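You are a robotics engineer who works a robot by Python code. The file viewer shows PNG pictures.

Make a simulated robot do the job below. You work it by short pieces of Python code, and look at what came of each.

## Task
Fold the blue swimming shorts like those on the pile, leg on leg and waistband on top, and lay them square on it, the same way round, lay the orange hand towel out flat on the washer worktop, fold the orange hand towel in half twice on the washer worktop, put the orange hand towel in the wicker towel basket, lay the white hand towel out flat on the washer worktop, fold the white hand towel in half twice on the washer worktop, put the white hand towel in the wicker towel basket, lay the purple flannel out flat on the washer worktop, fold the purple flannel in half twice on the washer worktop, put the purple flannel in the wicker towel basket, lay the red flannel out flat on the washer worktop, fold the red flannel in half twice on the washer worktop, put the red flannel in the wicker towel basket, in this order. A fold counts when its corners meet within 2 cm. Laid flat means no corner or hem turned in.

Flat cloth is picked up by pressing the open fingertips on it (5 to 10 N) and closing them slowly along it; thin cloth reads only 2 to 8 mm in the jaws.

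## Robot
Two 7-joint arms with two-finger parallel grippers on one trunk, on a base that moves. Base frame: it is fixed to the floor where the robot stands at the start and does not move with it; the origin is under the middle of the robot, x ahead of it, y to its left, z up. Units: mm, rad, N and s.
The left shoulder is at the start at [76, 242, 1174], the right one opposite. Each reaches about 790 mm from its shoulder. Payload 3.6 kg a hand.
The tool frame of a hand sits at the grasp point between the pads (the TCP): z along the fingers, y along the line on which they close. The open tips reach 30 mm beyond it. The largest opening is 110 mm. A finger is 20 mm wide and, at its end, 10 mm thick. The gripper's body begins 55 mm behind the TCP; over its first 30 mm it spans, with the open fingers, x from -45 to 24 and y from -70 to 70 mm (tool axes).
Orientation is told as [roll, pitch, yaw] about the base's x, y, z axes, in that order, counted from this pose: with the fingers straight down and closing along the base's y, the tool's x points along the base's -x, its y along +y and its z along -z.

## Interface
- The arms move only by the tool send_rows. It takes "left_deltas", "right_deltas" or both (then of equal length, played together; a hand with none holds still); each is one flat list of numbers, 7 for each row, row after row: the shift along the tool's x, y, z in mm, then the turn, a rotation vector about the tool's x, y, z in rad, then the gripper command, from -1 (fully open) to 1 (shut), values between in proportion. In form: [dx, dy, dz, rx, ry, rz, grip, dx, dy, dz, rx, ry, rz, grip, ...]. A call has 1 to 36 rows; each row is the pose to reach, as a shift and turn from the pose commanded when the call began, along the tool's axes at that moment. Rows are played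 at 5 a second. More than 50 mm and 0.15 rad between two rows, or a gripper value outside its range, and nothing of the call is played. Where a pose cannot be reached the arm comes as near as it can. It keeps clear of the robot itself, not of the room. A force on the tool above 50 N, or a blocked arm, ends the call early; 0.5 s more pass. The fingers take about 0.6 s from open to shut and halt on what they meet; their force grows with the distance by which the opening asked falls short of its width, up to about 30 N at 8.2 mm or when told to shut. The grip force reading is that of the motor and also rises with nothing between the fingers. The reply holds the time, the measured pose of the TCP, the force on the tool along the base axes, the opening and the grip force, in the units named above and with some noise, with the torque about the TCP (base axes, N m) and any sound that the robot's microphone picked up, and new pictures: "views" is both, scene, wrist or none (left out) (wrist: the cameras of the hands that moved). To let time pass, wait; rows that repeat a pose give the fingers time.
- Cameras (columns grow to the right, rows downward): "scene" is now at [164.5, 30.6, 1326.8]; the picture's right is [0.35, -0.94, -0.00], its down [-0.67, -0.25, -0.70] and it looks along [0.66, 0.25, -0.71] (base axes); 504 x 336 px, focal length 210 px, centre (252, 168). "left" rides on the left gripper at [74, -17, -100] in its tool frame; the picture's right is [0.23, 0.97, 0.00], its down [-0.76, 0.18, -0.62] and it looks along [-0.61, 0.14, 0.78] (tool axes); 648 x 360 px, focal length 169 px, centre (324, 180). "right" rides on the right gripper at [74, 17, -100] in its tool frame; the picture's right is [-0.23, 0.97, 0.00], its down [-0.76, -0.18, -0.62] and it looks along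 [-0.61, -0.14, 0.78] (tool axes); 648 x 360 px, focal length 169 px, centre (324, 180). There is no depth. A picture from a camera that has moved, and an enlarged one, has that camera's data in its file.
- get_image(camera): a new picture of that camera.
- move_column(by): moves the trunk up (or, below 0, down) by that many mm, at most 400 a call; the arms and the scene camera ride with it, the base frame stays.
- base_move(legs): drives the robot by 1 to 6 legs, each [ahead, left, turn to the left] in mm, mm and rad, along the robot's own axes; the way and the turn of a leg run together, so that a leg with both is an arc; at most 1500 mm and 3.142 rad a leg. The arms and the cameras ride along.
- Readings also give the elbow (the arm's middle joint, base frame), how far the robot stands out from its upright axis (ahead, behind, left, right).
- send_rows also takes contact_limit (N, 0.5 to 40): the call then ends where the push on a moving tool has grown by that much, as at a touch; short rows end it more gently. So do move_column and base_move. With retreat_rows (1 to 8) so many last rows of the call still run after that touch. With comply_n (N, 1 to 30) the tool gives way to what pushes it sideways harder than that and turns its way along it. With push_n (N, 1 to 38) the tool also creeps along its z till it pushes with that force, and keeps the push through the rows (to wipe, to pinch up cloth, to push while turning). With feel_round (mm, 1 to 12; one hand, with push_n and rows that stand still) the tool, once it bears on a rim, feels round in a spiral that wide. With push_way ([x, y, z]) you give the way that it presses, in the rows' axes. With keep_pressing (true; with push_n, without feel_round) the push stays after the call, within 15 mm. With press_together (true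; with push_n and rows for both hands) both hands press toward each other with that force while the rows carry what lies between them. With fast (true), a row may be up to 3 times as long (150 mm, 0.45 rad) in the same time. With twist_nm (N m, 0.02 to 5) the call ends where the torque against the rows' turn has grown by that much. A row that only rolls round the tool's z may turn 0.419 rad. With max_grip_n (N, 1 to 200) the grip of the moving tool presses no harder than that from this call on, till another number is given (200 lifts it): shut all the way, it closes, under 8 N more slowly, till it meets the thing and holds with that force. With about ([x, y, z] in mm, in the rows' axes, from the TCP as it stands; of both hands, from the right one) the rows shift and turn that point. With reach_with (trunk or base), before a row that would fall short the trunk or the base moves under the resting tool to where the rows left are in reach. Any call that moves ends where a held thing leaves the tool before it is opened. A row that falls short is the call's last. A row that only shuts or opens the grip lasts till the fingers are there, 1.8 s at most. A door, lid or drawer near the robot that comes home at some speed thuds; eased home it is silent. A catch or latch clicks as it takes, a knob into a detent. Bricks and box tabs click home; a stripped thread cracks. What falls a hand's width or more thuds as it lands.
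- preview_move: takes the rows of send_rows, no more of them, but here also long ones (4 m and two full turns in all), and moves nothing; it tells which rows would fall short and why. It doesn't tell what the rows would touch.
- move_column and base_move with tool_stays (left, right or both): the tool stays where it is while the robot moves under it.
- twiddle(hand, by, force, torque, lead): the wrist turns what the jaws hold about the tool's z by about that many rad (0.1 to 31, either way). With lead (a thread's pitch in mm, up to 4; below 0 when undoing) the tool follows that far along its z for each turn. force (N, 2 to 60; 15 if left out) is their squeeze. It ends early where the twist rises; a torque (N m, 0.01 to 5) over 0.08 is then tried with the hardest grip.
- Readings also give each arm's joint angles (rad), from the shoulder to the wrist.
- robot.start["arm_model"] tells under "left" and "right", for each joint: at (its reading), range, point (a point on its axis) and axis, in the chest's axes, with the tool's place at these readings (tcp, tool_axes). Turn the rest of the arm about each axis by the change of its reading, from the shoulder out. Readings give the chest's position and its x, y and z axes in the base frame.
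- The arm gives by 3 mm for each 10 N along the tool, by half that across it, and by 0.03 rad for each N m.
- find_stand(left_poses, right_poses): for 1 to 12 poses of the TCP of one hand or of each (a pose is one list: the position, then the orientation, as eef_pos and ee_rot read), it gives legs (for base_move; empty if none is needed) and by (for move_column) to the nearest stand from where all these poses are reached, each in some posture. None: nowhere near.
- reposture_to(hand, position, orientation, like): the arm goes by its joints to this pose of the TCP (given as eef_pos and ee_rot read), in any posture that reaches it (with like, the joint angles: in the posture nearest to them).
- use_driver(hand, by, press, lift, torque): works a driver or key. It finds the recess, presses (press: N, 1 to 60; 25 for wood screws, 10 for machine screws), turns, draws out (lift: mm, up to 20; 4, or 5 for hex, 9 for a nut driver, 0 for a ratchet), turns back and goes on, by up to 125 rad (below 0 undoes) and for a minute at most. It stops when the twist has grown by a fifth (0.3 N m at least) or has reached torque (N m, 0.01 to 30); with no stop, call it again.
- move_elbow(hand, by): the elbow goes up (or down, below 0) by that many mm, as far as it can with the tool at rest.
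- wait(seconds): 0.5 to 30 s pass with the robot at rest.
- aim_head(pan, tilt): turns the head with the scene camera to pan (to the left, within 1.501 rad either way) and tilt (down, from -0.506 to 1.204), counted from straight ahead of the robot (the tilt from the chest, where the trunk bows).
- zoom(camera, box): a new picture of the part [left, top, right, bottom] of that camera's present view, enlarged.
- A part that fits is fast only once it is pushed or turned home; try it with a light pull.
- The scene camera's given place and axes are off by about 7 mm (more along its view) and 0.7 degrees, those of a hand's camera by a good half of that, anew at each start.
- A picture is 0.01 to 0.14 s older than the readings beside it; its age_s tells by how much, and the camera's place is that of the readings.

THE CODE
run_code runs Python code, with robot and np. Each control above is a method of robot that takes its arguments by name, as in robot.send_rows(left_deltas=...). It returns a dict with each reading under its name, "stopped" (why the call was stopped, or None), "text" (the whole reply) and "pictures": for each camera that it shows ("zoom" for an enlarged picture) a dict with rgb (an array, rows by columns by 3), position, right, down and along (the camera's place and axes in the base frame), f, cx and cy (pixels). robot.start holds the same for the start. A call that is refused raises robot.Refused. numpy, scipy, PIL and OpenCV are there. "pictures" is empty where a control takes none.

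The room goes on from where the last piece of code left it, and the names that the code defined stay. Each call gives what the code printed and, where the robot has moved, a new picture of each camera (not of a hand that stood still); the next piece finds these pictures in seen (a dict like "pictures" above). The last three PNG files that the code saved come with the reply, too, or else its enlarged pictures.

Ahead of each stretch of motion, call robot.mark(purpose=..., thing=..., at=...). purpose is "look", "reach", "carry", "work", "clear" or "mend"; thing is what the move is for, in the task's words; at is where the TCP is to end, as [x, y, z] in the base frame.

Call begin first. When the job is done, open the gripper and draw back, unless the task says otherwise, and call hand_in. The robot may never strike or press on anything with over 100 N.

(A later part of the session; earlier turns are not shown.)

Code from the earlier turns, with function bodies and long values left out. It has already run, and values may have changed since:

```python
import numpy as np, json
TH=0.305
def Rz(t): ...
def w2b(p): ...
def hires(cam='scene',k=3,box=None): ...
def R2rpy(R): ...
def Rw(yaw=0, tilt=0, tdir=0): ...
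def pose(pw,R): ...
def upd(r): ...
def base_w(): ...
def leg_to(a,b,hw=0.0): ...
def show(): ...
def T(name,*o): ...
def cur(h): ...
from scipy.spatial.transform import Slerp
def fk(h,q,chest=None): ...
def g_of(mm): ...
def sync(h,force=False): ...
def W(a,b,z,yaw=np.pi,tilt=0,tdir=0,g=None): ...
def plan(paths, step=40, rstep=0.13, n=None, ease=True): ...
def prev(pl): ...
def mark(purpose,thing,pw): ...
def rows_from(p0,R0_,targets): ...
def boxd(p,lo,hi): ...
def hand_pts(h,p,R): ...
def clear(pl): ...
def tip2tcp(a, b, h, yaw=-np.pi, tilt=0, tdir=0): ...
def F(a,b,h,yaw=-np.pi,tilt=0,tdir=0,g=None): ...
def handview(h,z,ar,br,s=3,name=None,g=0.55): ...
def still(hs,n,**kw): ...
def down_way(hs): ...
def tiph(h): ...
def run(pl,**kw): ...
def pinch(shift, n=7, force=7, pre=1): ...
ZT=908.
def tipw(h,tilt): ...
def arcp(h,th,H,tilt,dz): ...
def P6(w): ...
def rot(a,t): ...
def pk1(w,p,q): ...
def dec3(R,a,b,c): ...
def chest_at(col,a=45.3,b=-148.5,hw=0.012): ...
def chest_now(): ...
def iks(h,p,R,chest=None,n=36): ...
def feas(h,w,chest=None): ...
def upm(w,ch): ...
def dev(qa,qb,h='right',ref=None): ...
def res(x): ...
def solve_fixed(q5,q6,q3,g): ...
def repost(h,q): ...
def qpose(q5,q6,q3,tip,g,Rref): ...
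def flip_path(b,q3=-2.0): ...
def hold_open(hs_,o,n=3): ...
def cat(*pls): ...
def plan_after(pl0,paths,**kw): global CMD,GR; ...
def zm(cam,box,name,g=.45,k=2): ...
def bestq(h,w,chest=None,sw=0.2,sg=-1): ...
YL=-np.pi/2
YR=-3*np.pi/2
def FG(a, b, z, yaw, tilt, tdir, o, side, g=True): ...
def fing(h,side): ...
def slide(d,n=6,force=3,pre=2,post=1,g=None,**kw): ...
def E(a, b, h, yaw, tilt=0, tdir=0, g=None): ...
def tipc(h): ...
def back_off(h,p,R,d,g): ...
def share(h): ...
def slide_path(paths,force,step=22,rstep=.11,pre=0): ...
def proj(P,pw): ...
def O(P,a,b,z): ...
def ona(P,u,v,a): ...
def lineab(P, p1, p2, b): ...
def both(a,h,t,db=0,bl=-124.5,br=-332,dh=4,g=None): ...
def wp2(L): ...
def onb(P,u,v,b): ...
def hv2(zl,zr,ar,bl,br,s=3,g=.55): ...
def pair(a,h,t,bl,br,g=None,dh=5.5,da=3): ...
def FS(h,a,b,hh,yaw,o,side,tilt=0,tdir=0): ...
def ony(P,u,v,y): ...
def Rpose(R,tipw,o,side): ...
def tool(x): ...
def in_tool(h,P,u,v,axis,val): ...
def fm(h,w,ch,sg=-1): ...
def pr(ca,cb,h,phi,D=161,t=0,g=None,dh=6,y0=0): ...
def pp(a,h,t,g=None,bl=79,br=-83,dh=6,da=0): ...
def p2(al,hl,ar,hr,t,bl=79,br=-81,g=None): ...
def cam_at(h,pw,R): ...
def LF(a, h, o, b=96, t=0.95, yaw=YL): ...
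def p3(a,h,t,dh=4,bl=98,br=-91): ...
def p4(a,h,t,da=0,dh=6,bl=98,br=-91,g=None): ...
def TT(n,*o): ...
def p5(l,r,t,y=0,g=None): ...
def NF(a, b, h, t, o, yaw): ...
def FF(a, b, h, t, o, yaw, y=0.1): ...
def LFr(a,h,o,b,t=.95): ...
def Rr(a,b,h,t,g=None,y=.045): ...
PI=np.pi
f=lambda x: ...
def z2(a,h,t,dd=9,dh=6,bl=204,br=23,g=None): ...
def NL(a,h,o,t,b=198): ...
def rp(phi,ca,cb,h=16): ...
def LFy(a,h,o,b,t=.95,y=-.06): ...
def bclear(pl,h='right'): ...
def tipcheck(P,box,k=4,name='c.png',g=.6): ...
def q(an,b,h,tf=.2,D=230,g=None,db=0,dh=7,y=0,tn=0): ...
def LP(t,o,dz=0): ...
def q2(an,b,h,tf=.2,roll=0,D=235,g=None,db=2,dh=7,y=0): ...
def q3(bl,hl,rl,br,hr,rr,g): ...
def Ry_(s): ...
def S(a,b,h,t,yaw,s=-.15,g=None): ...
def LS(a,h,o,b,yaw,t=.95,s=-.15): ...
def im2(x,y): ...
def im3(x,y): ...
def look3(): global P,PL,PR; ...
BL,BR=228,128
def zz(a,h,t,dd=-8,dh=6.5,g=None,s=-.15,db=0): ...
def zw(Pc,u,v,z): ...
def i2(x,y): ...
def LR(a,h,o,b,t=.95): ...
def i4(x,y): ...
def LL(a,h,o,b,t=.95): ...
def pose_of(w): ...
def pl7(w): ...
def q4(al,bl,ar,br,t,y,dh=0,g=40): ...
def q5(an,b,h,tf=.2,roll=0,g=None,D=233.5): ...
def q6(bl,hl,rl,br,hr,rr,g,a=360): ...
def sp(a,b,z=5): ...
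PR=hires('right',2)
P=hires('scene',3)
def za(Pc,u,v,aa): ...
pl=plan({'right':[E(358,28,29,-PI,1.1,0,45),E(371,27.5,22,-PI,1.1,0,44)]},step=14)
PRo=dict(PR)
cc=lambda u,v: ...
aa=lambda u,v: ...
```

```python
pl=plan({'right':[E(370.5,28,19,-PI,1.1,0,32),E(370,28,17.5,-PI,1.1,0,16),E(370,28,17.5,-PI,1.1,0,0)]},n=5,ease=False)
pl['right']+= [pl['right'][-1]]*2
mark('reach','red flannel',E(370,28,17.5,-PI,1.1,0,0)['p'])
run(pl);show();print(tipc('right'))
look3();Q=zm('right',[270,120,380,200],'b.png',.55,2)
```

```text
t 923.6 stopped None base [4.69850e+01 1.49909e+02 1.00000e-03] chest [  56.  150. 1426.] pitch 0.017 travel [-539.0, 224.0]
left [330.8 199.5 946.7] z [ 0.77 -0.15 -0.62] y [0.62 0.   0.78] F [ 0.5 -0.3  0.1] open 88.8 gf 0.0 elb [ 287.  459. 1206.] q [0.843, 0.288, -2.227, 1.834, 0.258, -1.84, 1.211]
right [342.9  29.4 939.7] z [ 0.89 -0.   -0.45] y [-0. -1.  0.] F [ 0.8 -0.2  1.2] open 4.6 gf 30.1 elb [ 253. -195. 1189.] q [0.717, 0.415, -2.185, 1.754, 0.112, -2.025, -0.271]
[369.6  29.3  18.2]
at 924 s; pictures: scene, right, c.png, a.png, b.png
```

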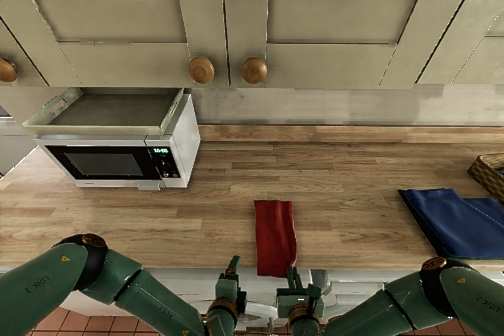

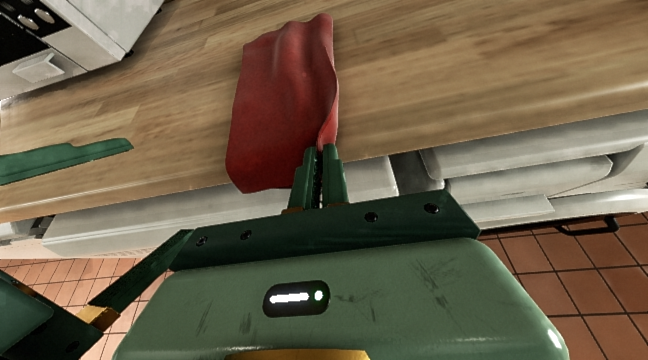

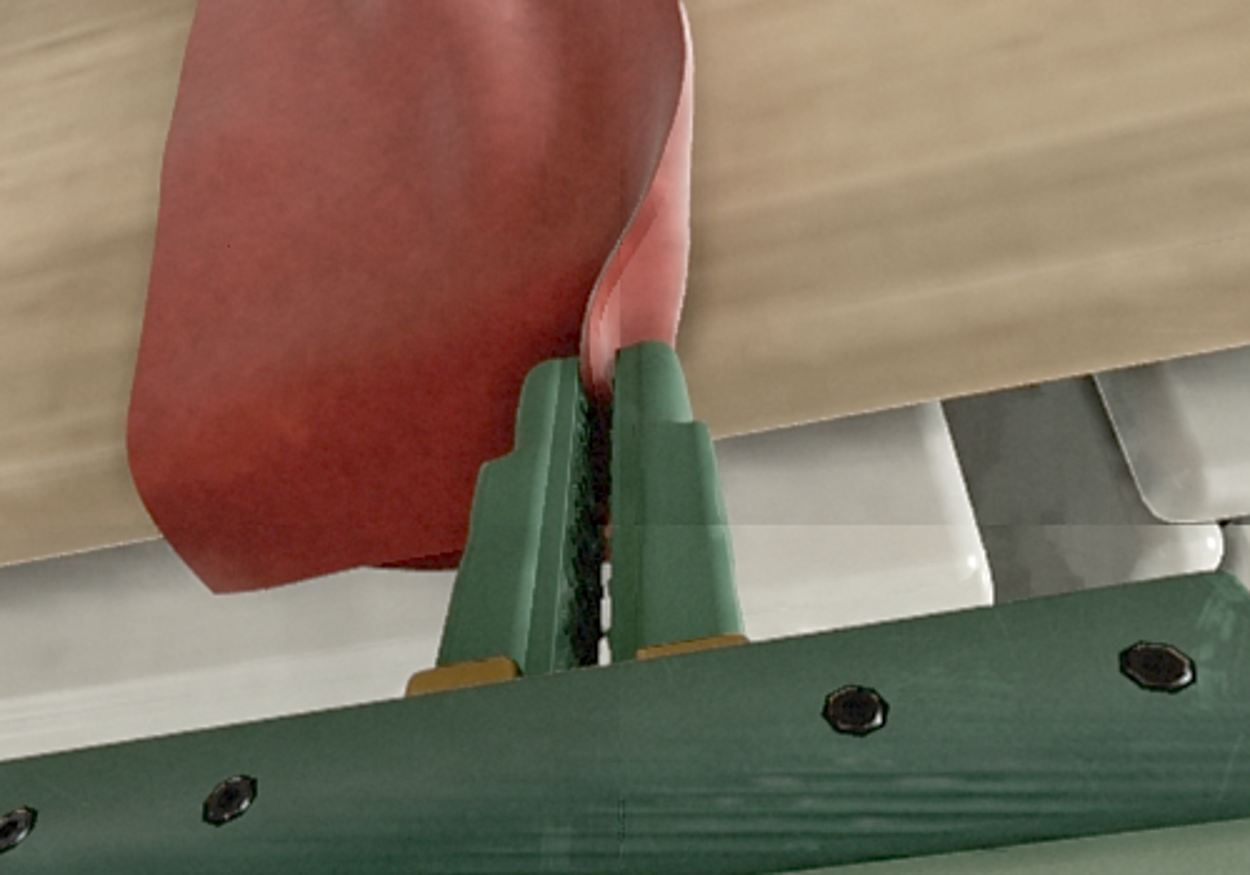

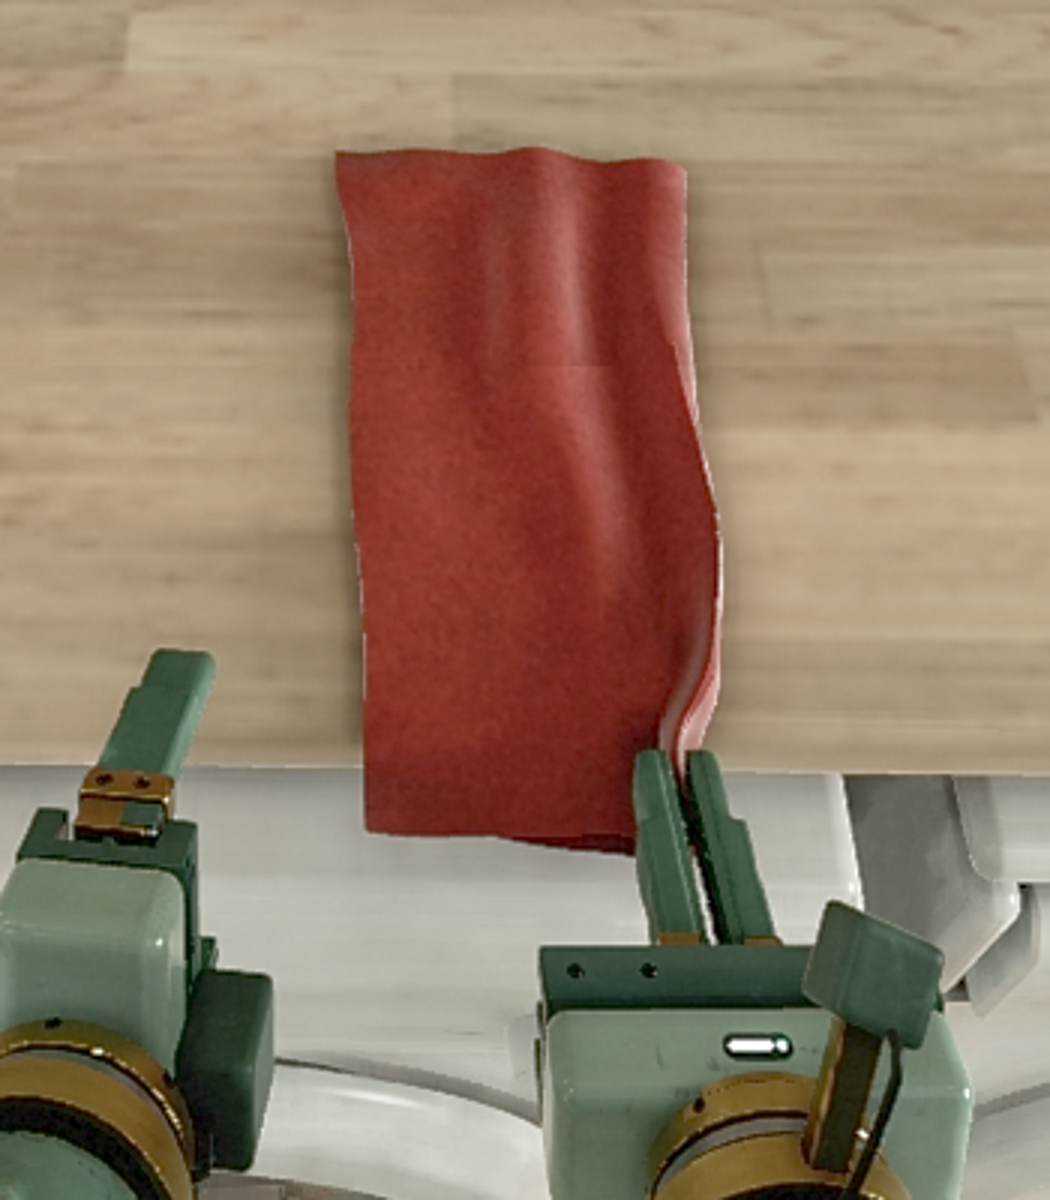

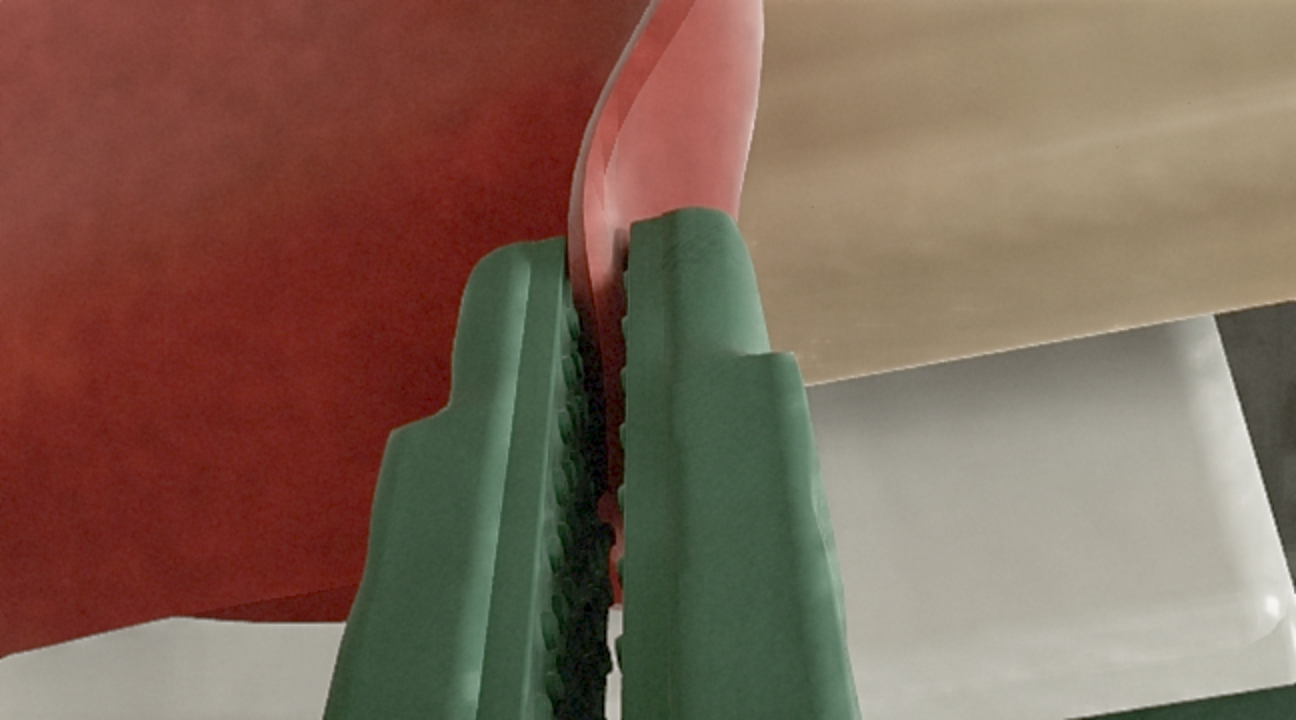

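```python
PL=hires('left',2)
Q=zm('left',[250,160,350,235],'b.png',.5,2)
Q2=zm('right',[215,150,315,215],'c.png',.5,2)
TT('topcorner',(PR,*cc(216,593)),(P,*aa(368,831)))
```

```text
topcorner [365.7 133.7 -21.3] [0.7 0.7]
at 924 s; pictures: b.png, c.png
```

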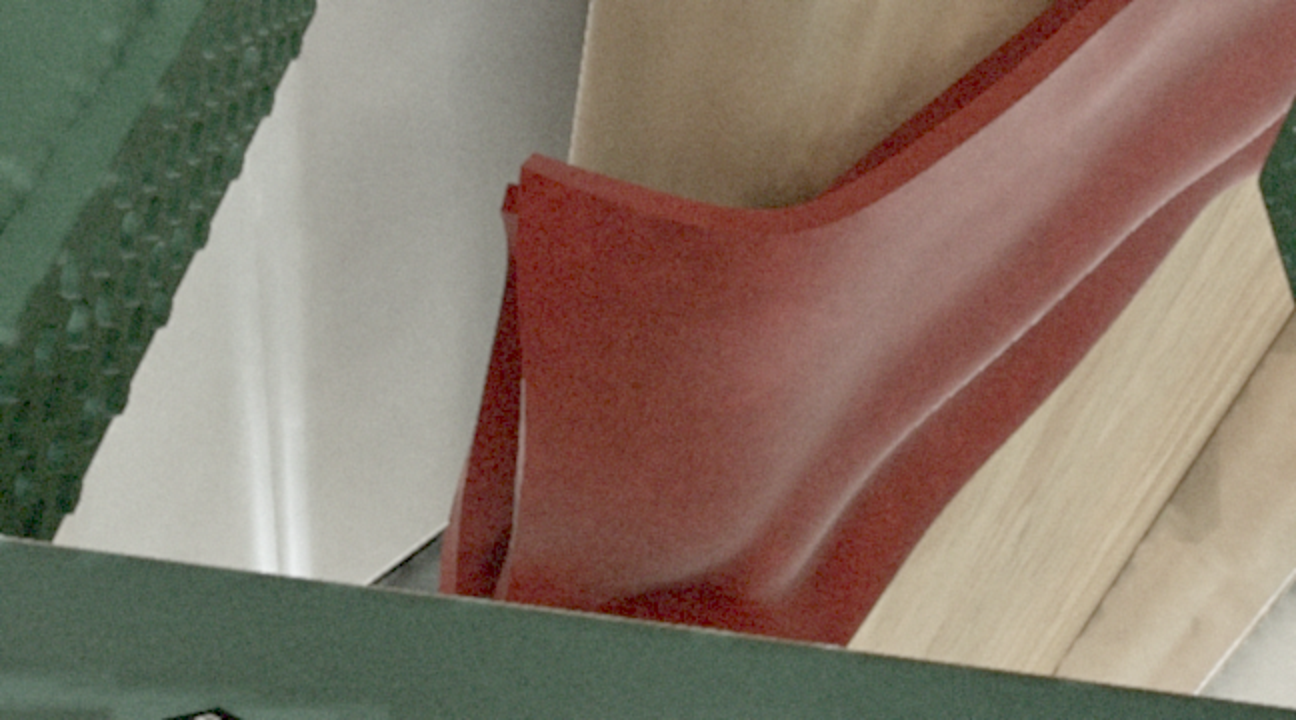

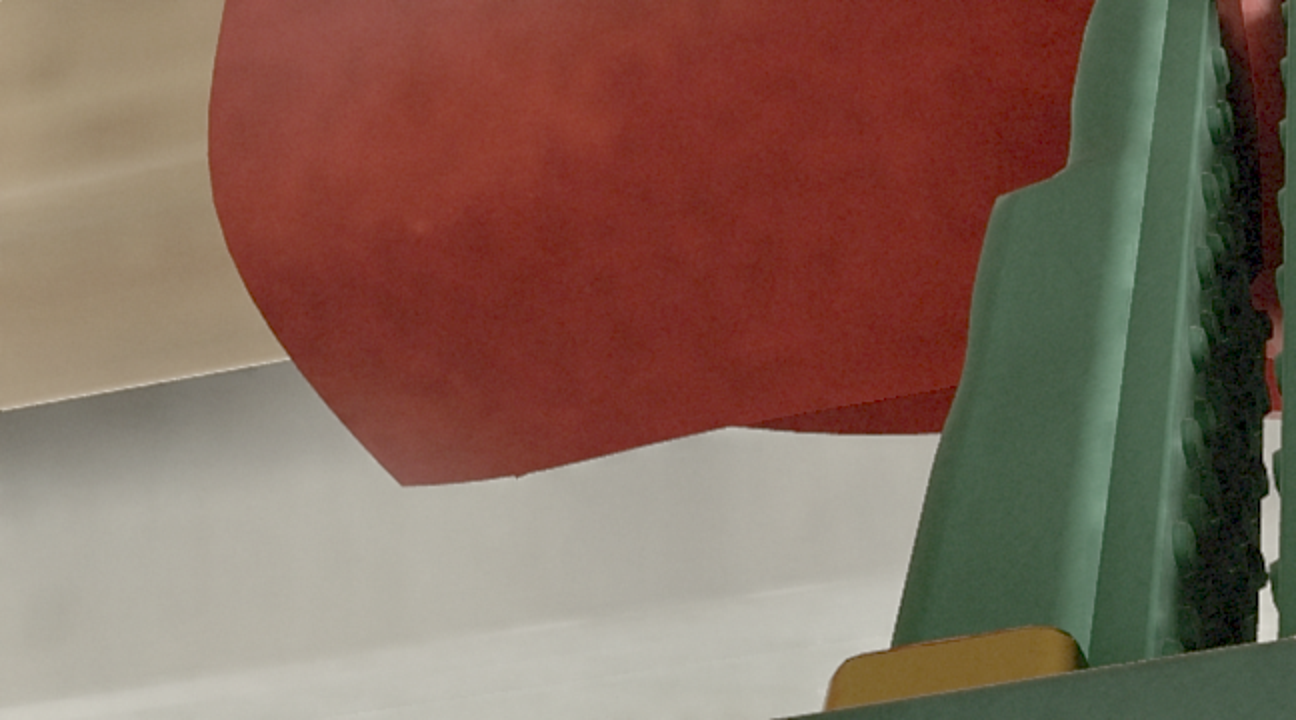

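```python
t=TT('top',(Q,527,162),(Q2,402,486));b=TT('bot',(Q,508,190),(Q2,517,478));print(t-b)
sR=-(PI/2-1.1)
from scipy.spatial.transform import Rotation as Ro
A=E(370,28,17.5,-PI,1.1,0,0);B=S(368,9,16,1.05,YR,sR,0)
RA=Rw(A['yaw'],A['tilt'],A['tdir']);RB=B['R']
rv=Ro.from_matrix((Rz(-TH)@RB)@(Rz(-TH)@RA).T).as_rotvec();print('rot in work frame',rv.round(2))
print((Rz(-TH)@RA).round(2));print((Rz(-TH)@RB).round(2))
```

```text
top [359.5 129.4 -19.1] [5.4 5.4]
bot [360.3 119.5 -23.3] [5.1 5.1]
[-0.86192121  9.91650603  4.2       ]
rot in work frame [ 1.53  0.41 -0.41]
[[ 0.45  0.    0.89]
 [ 0.   -1.   -0.  ]
 [ 0.89  0.   -0.45]]
[[ 0.39 -0.5   0.77]
 [-0.89 -0.    0.45]
 [-0.23 -0.87 -0.44]]
at 924 s; pictures: none, as the robot has not moved
```

```python
Rm=Slerp([0,1],Ro.from_matrix([RA,RB]))(.5).as_matrix()
mid=dict(p=np.array([369.5,21,ZT+18.5])-30*(Rz(-TH)@Rm[:,2]),R=Rm,g=g_of(0))
B=S(368,10,16,1.05,YR,sR,0)
pl=plan({'right':[mid,B]},step=14,rstep=.14)
if prev(pl):
    clear({**pl,**still(['left'],len(pl['right']))})
    mark('work','red flannel',B['p'])
    run(pl);show();print(tipc('right'))
    look3()
```

```text
14 rows: every row is in reach
clearances {'hands': 48}
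t 926.7 stopped None base [4.69850e+01 1.49909e+02 1.00000e-03] chest [  55.  150. 1425.] pitch 0.018 travel [-539.0, 224.0]
left [330.9 199.4 946.7] z [ 0.77 -0.15 -0.62] y [0.62 0.   0.78] F [ 0.6 -0.1  0.2] open 88.8 gf 0.1 elb [ 287.  459. 1205.] q [0.845, 0.29, -2.227, 1.838, 0.26, -1.843, 1.211]
right [344.9  -2.3 938.6] z [ 0.77  0.45 -0.45] y [-0.5  -0.   -0.87] F [ 0.5 -0.5  0.8] open 4.6 gf 30.2 elb [ 225. -288. 1231.] q [0.735, 0.756, -2.147, 1.798, -0.709, -1.206, 1.162]
[368.1  11.3  17.2]
at 927 s; pictures: scene, right, b.png, c.png, a.png
```

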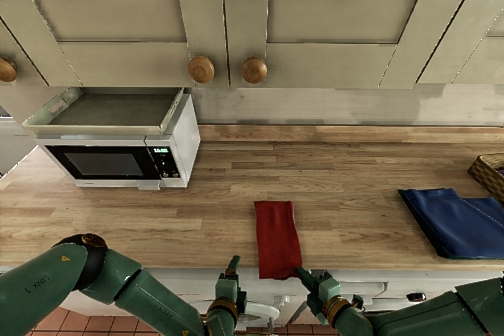

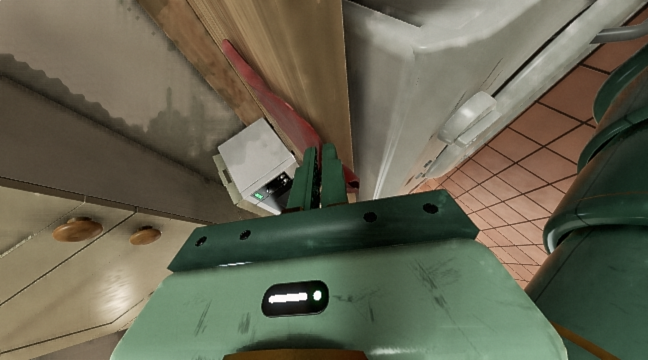

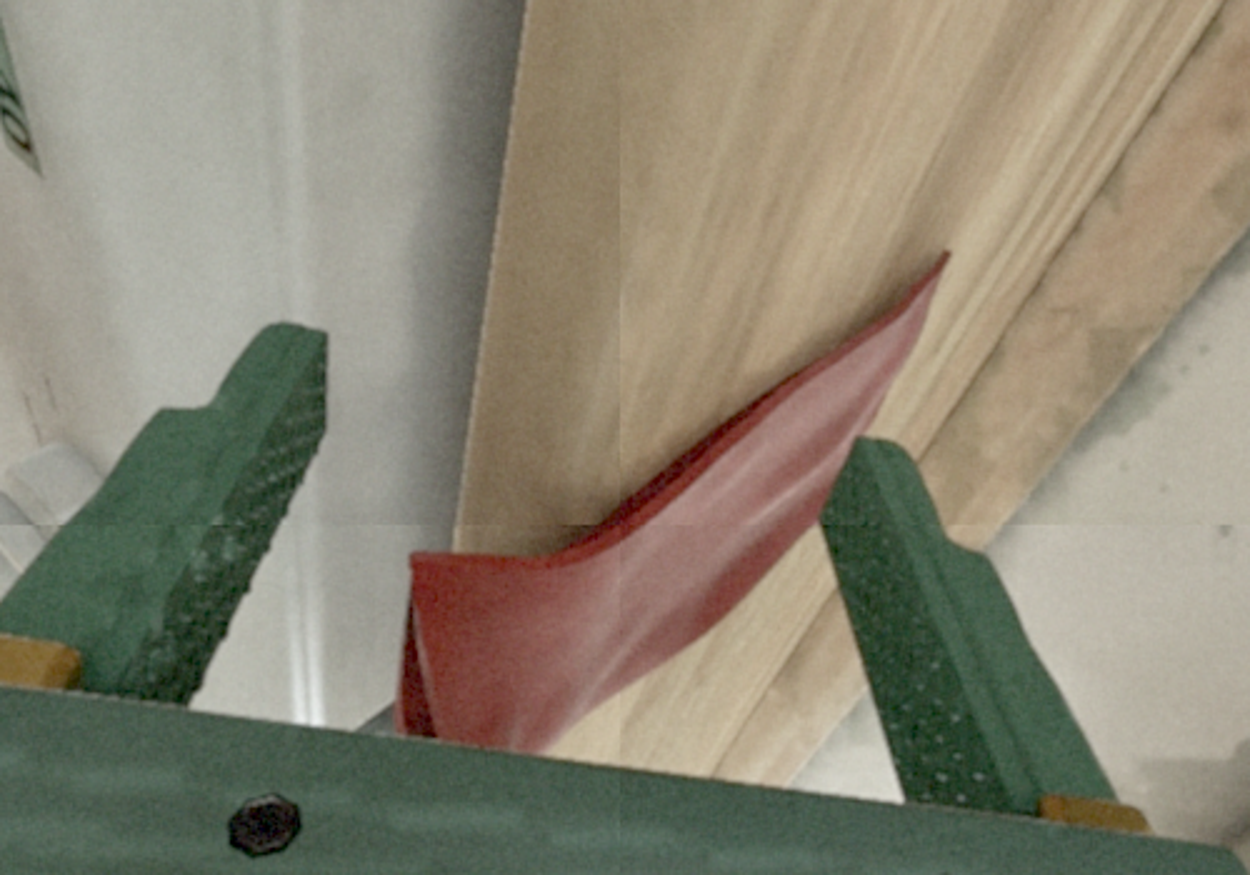

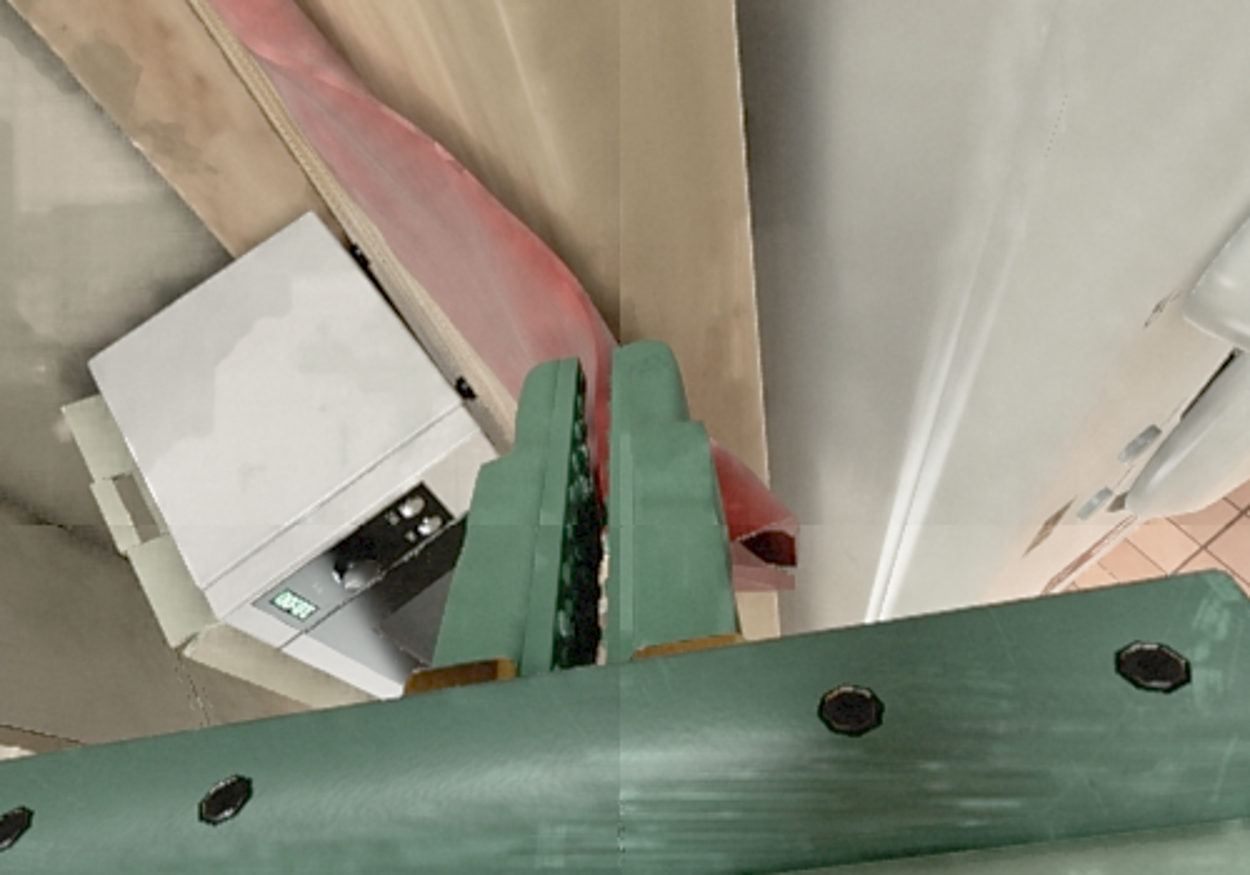

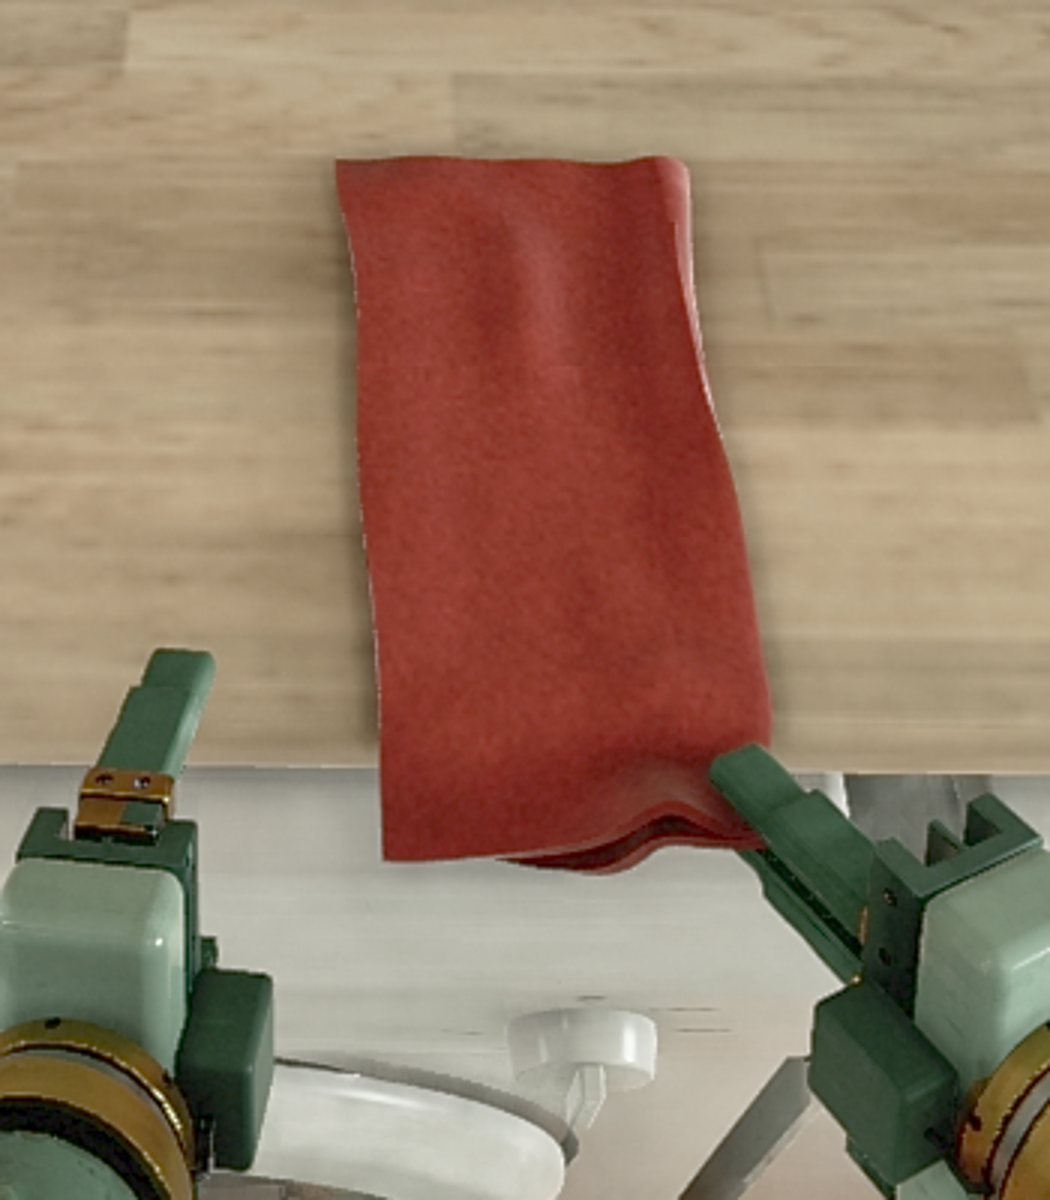

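```python
Q=zm('left',[250,160,350,235],'b.png',.5,2)
Q2=zm('left',[335,115,405,170],'c.png',.5,2)
Q3=zm('right',[205,25,305,125],'d.png',.5,2)
for n,uv,h in[('far top',(336,159),10),('far fold',(688,163),12),('near top',(383,859),-15),('mid hem',(360,450),10),('mid fold',(728,460),8),('edge hem',(380,720),8),('edge fold',(773,720),10)]: print(n,zw(P,*aa(*uv),h))
```

```text
far top [619.4 144.3  10. ]
far fold [616.5  -3.7  12. ]
near top [354.2 129.2 -15. ]
mid hem [487.8 135.7  10. ]
mid fold [485.4  -1.8   8. ]
edge hem [390.9 130.    8. ]
edge fold [390.7  -2.8  10. ]
at 927 s; pictures: b.png, c.png, d.png
```

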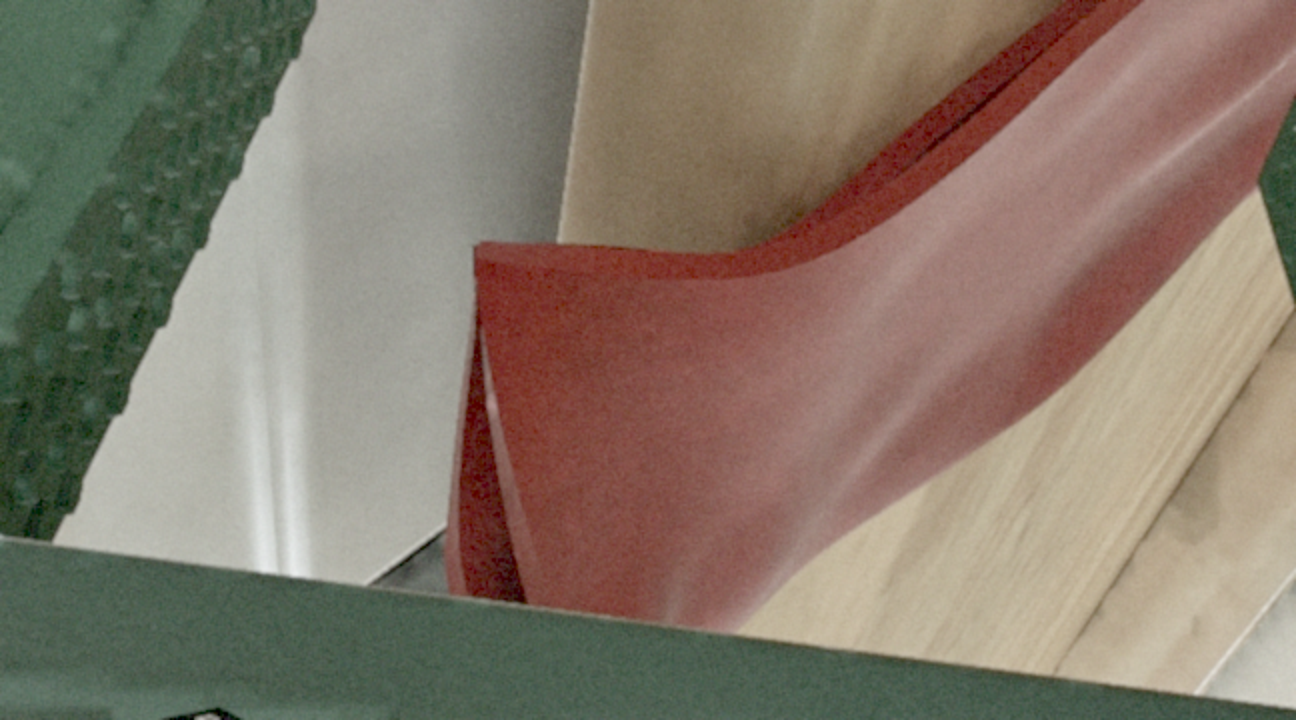

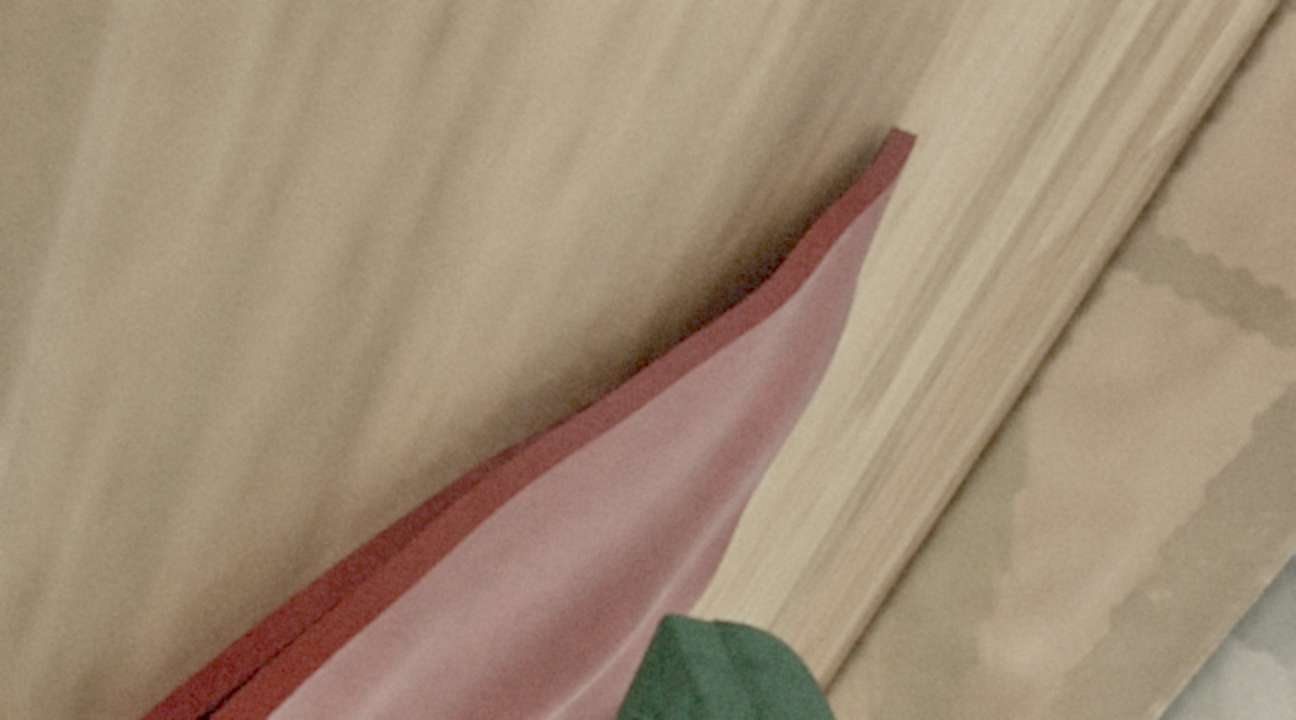

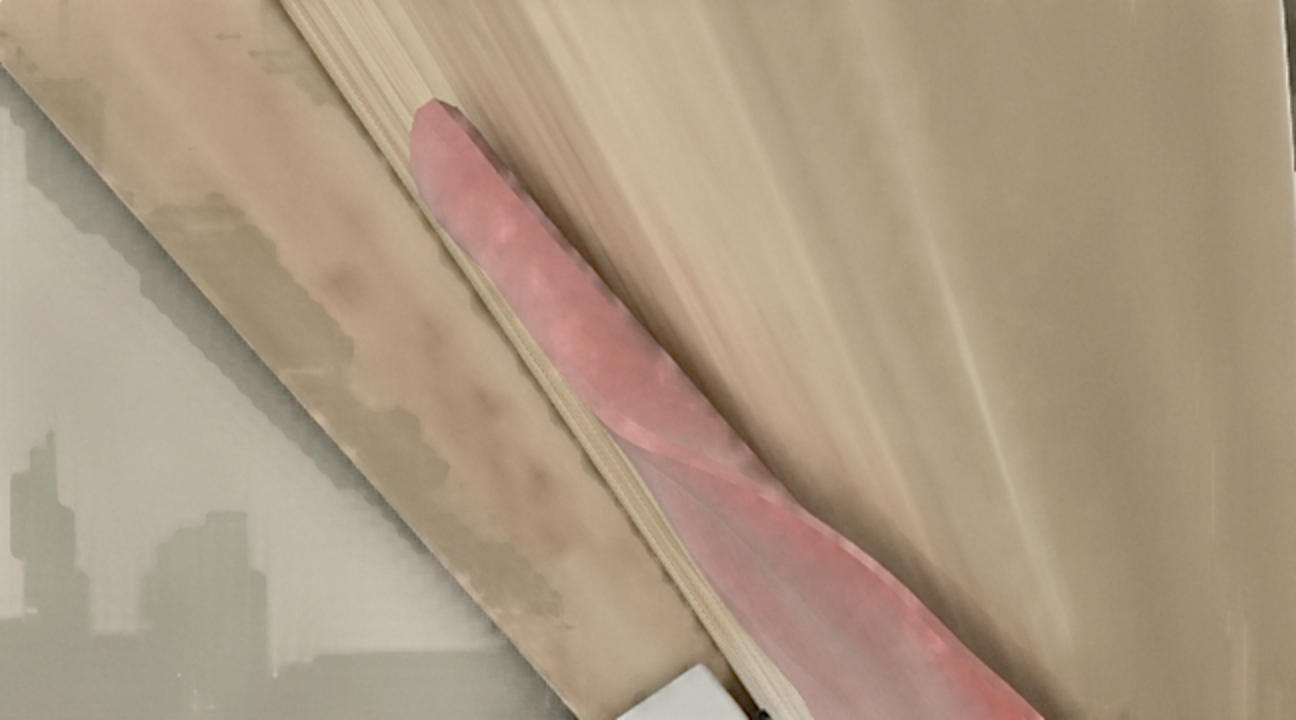

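```python
BL=115
wl=[LS(324,-27,88,160,YL),LS(330,-40,88,124,YL),LS(355,-46,88,BL,YL),LS(378,-44,88,BL,YL)]
pl=plan({'left':wl},step=24)
ok=prev(pl);clear({**pl,**still(['right'],len(pl['left']))})
if ok:
    mark('reach','red flannel',wl[-1]['p'])
    run(pl);show();print(fing('left',-1)-[0,0,ZT],fing('left',1)-[0,0,ZT])
    look3()
```

```text
7 rows: every row is in reach
clearances {'hands': 62}
t 928.4 stopped None base [4.69850e+01 1.49909e+02 1.00000e-03] chest [  55.  150. 1426.] pitch 0.018 travel [-539.0, 224.0]
left [378.2 118.9 918.3] z [ 0.81 -0.15 -0.57] y [0.58 0.   0.81] F [ 0.2 -0.4  0.3] open 88.8 gf 0.2 elb [ 288.  374. 1197.] q [0.824, 0.016, -2.206, 1.436, 0.279, -1.662, 1.162]
right [344.7  -2.2 938.5] z [ 0.77  0.45 -0.45] y [-0.5  -0.   -0.87] F [ 0.8 -0.1  0.7] open 4.6 gf 29.8 elb [ 225. -288. 1231.] q [0.733, 0.756, -2.147, 1.794, -0.707, -1.208, 1.161]
[376.6 114.2 -43.1] [428.1 114.4  29.3]
at 928 s; pictures: scene, left, b.png, c.png, a.png
```

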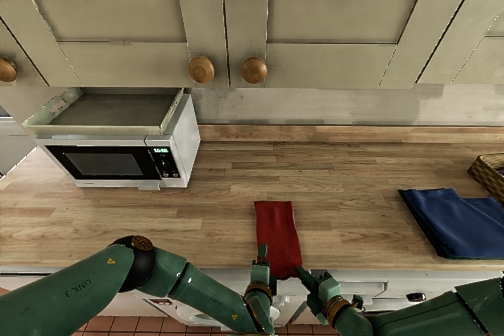

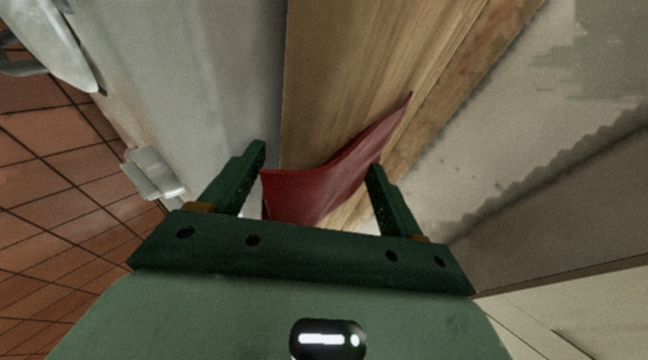

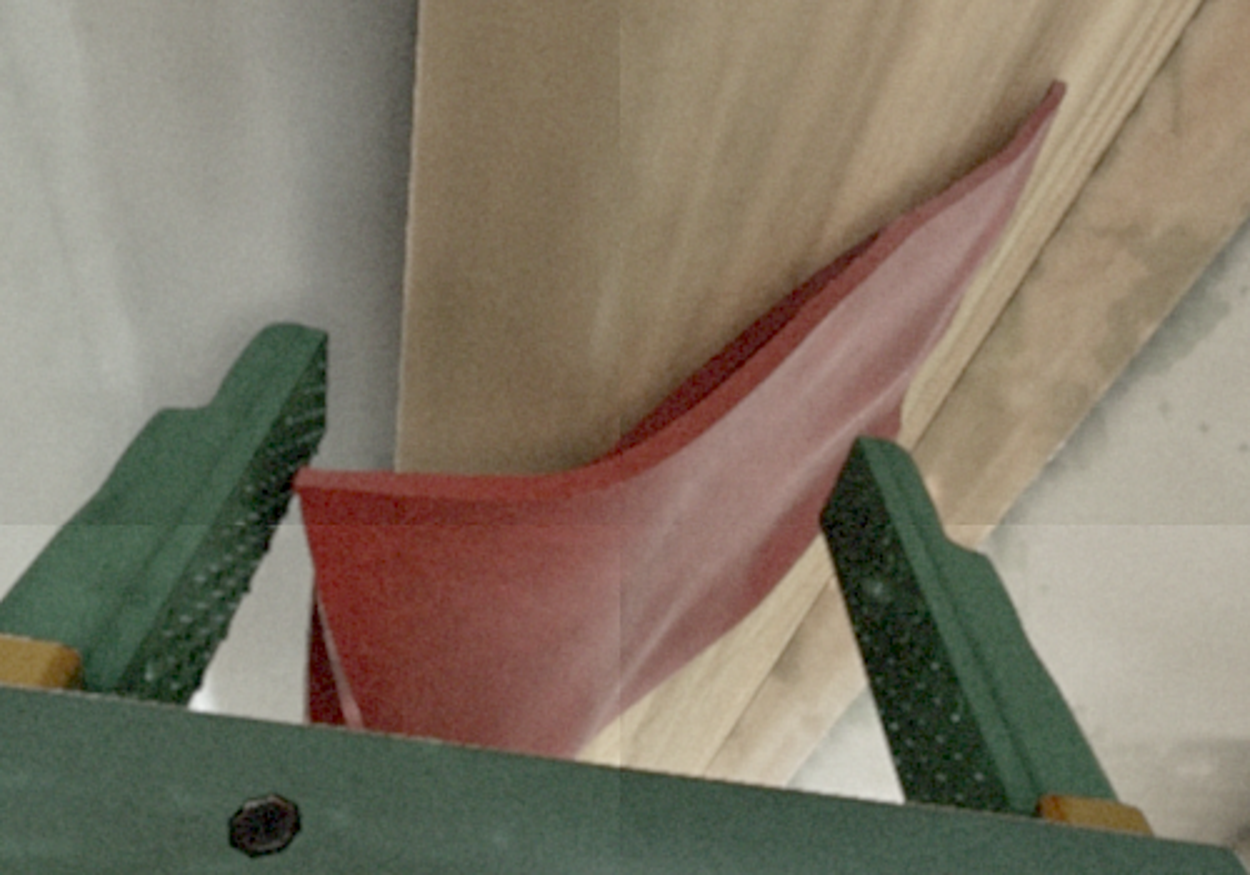

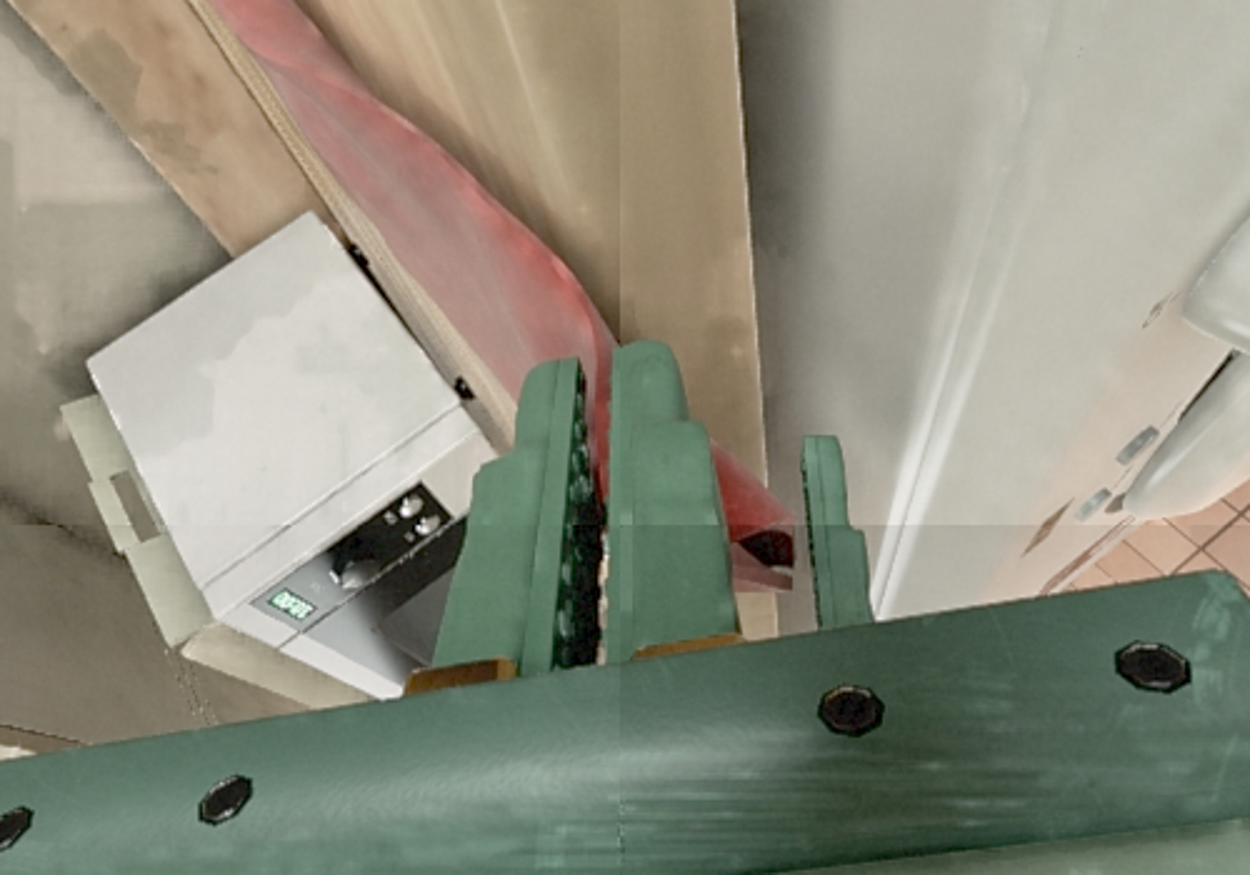

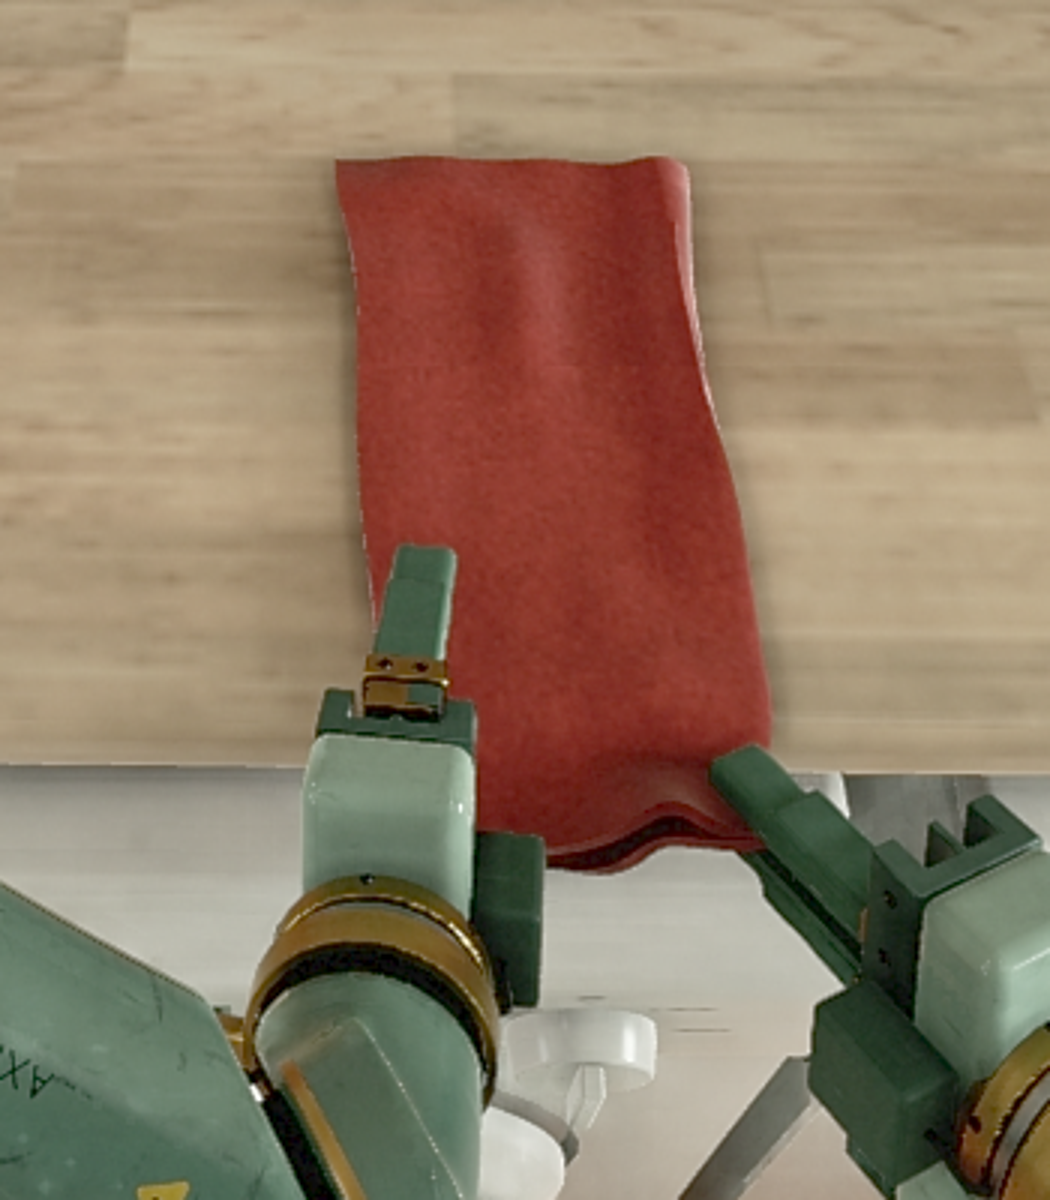

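```python
wl=[LS(a,h,88,BL,YL) for a,h in[(378,-35),(374.5,-23),(372,-11),(370.5,0),(368,9)]]
pl=plan({'left':wl},step=11)
if prev(pl):
    mark('reach','red flannel',wl[-1]['p'])
    run(pl);show();print(fing('left',-1)-[0,0,ZT])
    look3()
    Q=zm('left',[215,125,355,230],'b.png',.5,2)
```

```text
7 rows: every row is in reach
t 930.2 stopped None base [4.69850e+01 1.49909e+02 1.00000e-03] chest [  56.  149. 1426.] pitch 0.018 travel [-539.0, 224.0]
left [368.6 118.9 970.2] z [ 0.8  -0.15 -0.57] y [0.58 0.   0.81] F [ 0.4 -0.1  0.2] open 88.8 gf 0.0 elb [ 299.  394. 1207.] q [0.864, 0.086, -2.121, 1.672, 0.368, -1.84, 1.124]
right [344.8  -2.4 938.4] z [ 0.77  0.45 -0.45] y [-0.5  -0.   -0.87] F [ 0.6 -0.1  0.8] open 4.6 gf 29.9 elb [ 225. -288. 1231.] q [0.735, 0.756, -2.147, 1.796, -0.707, -1.208, 1.161]
[367.  114.2   8.8]
at 930 s; pictures: scene, left, c.png, a.png, b.png
```

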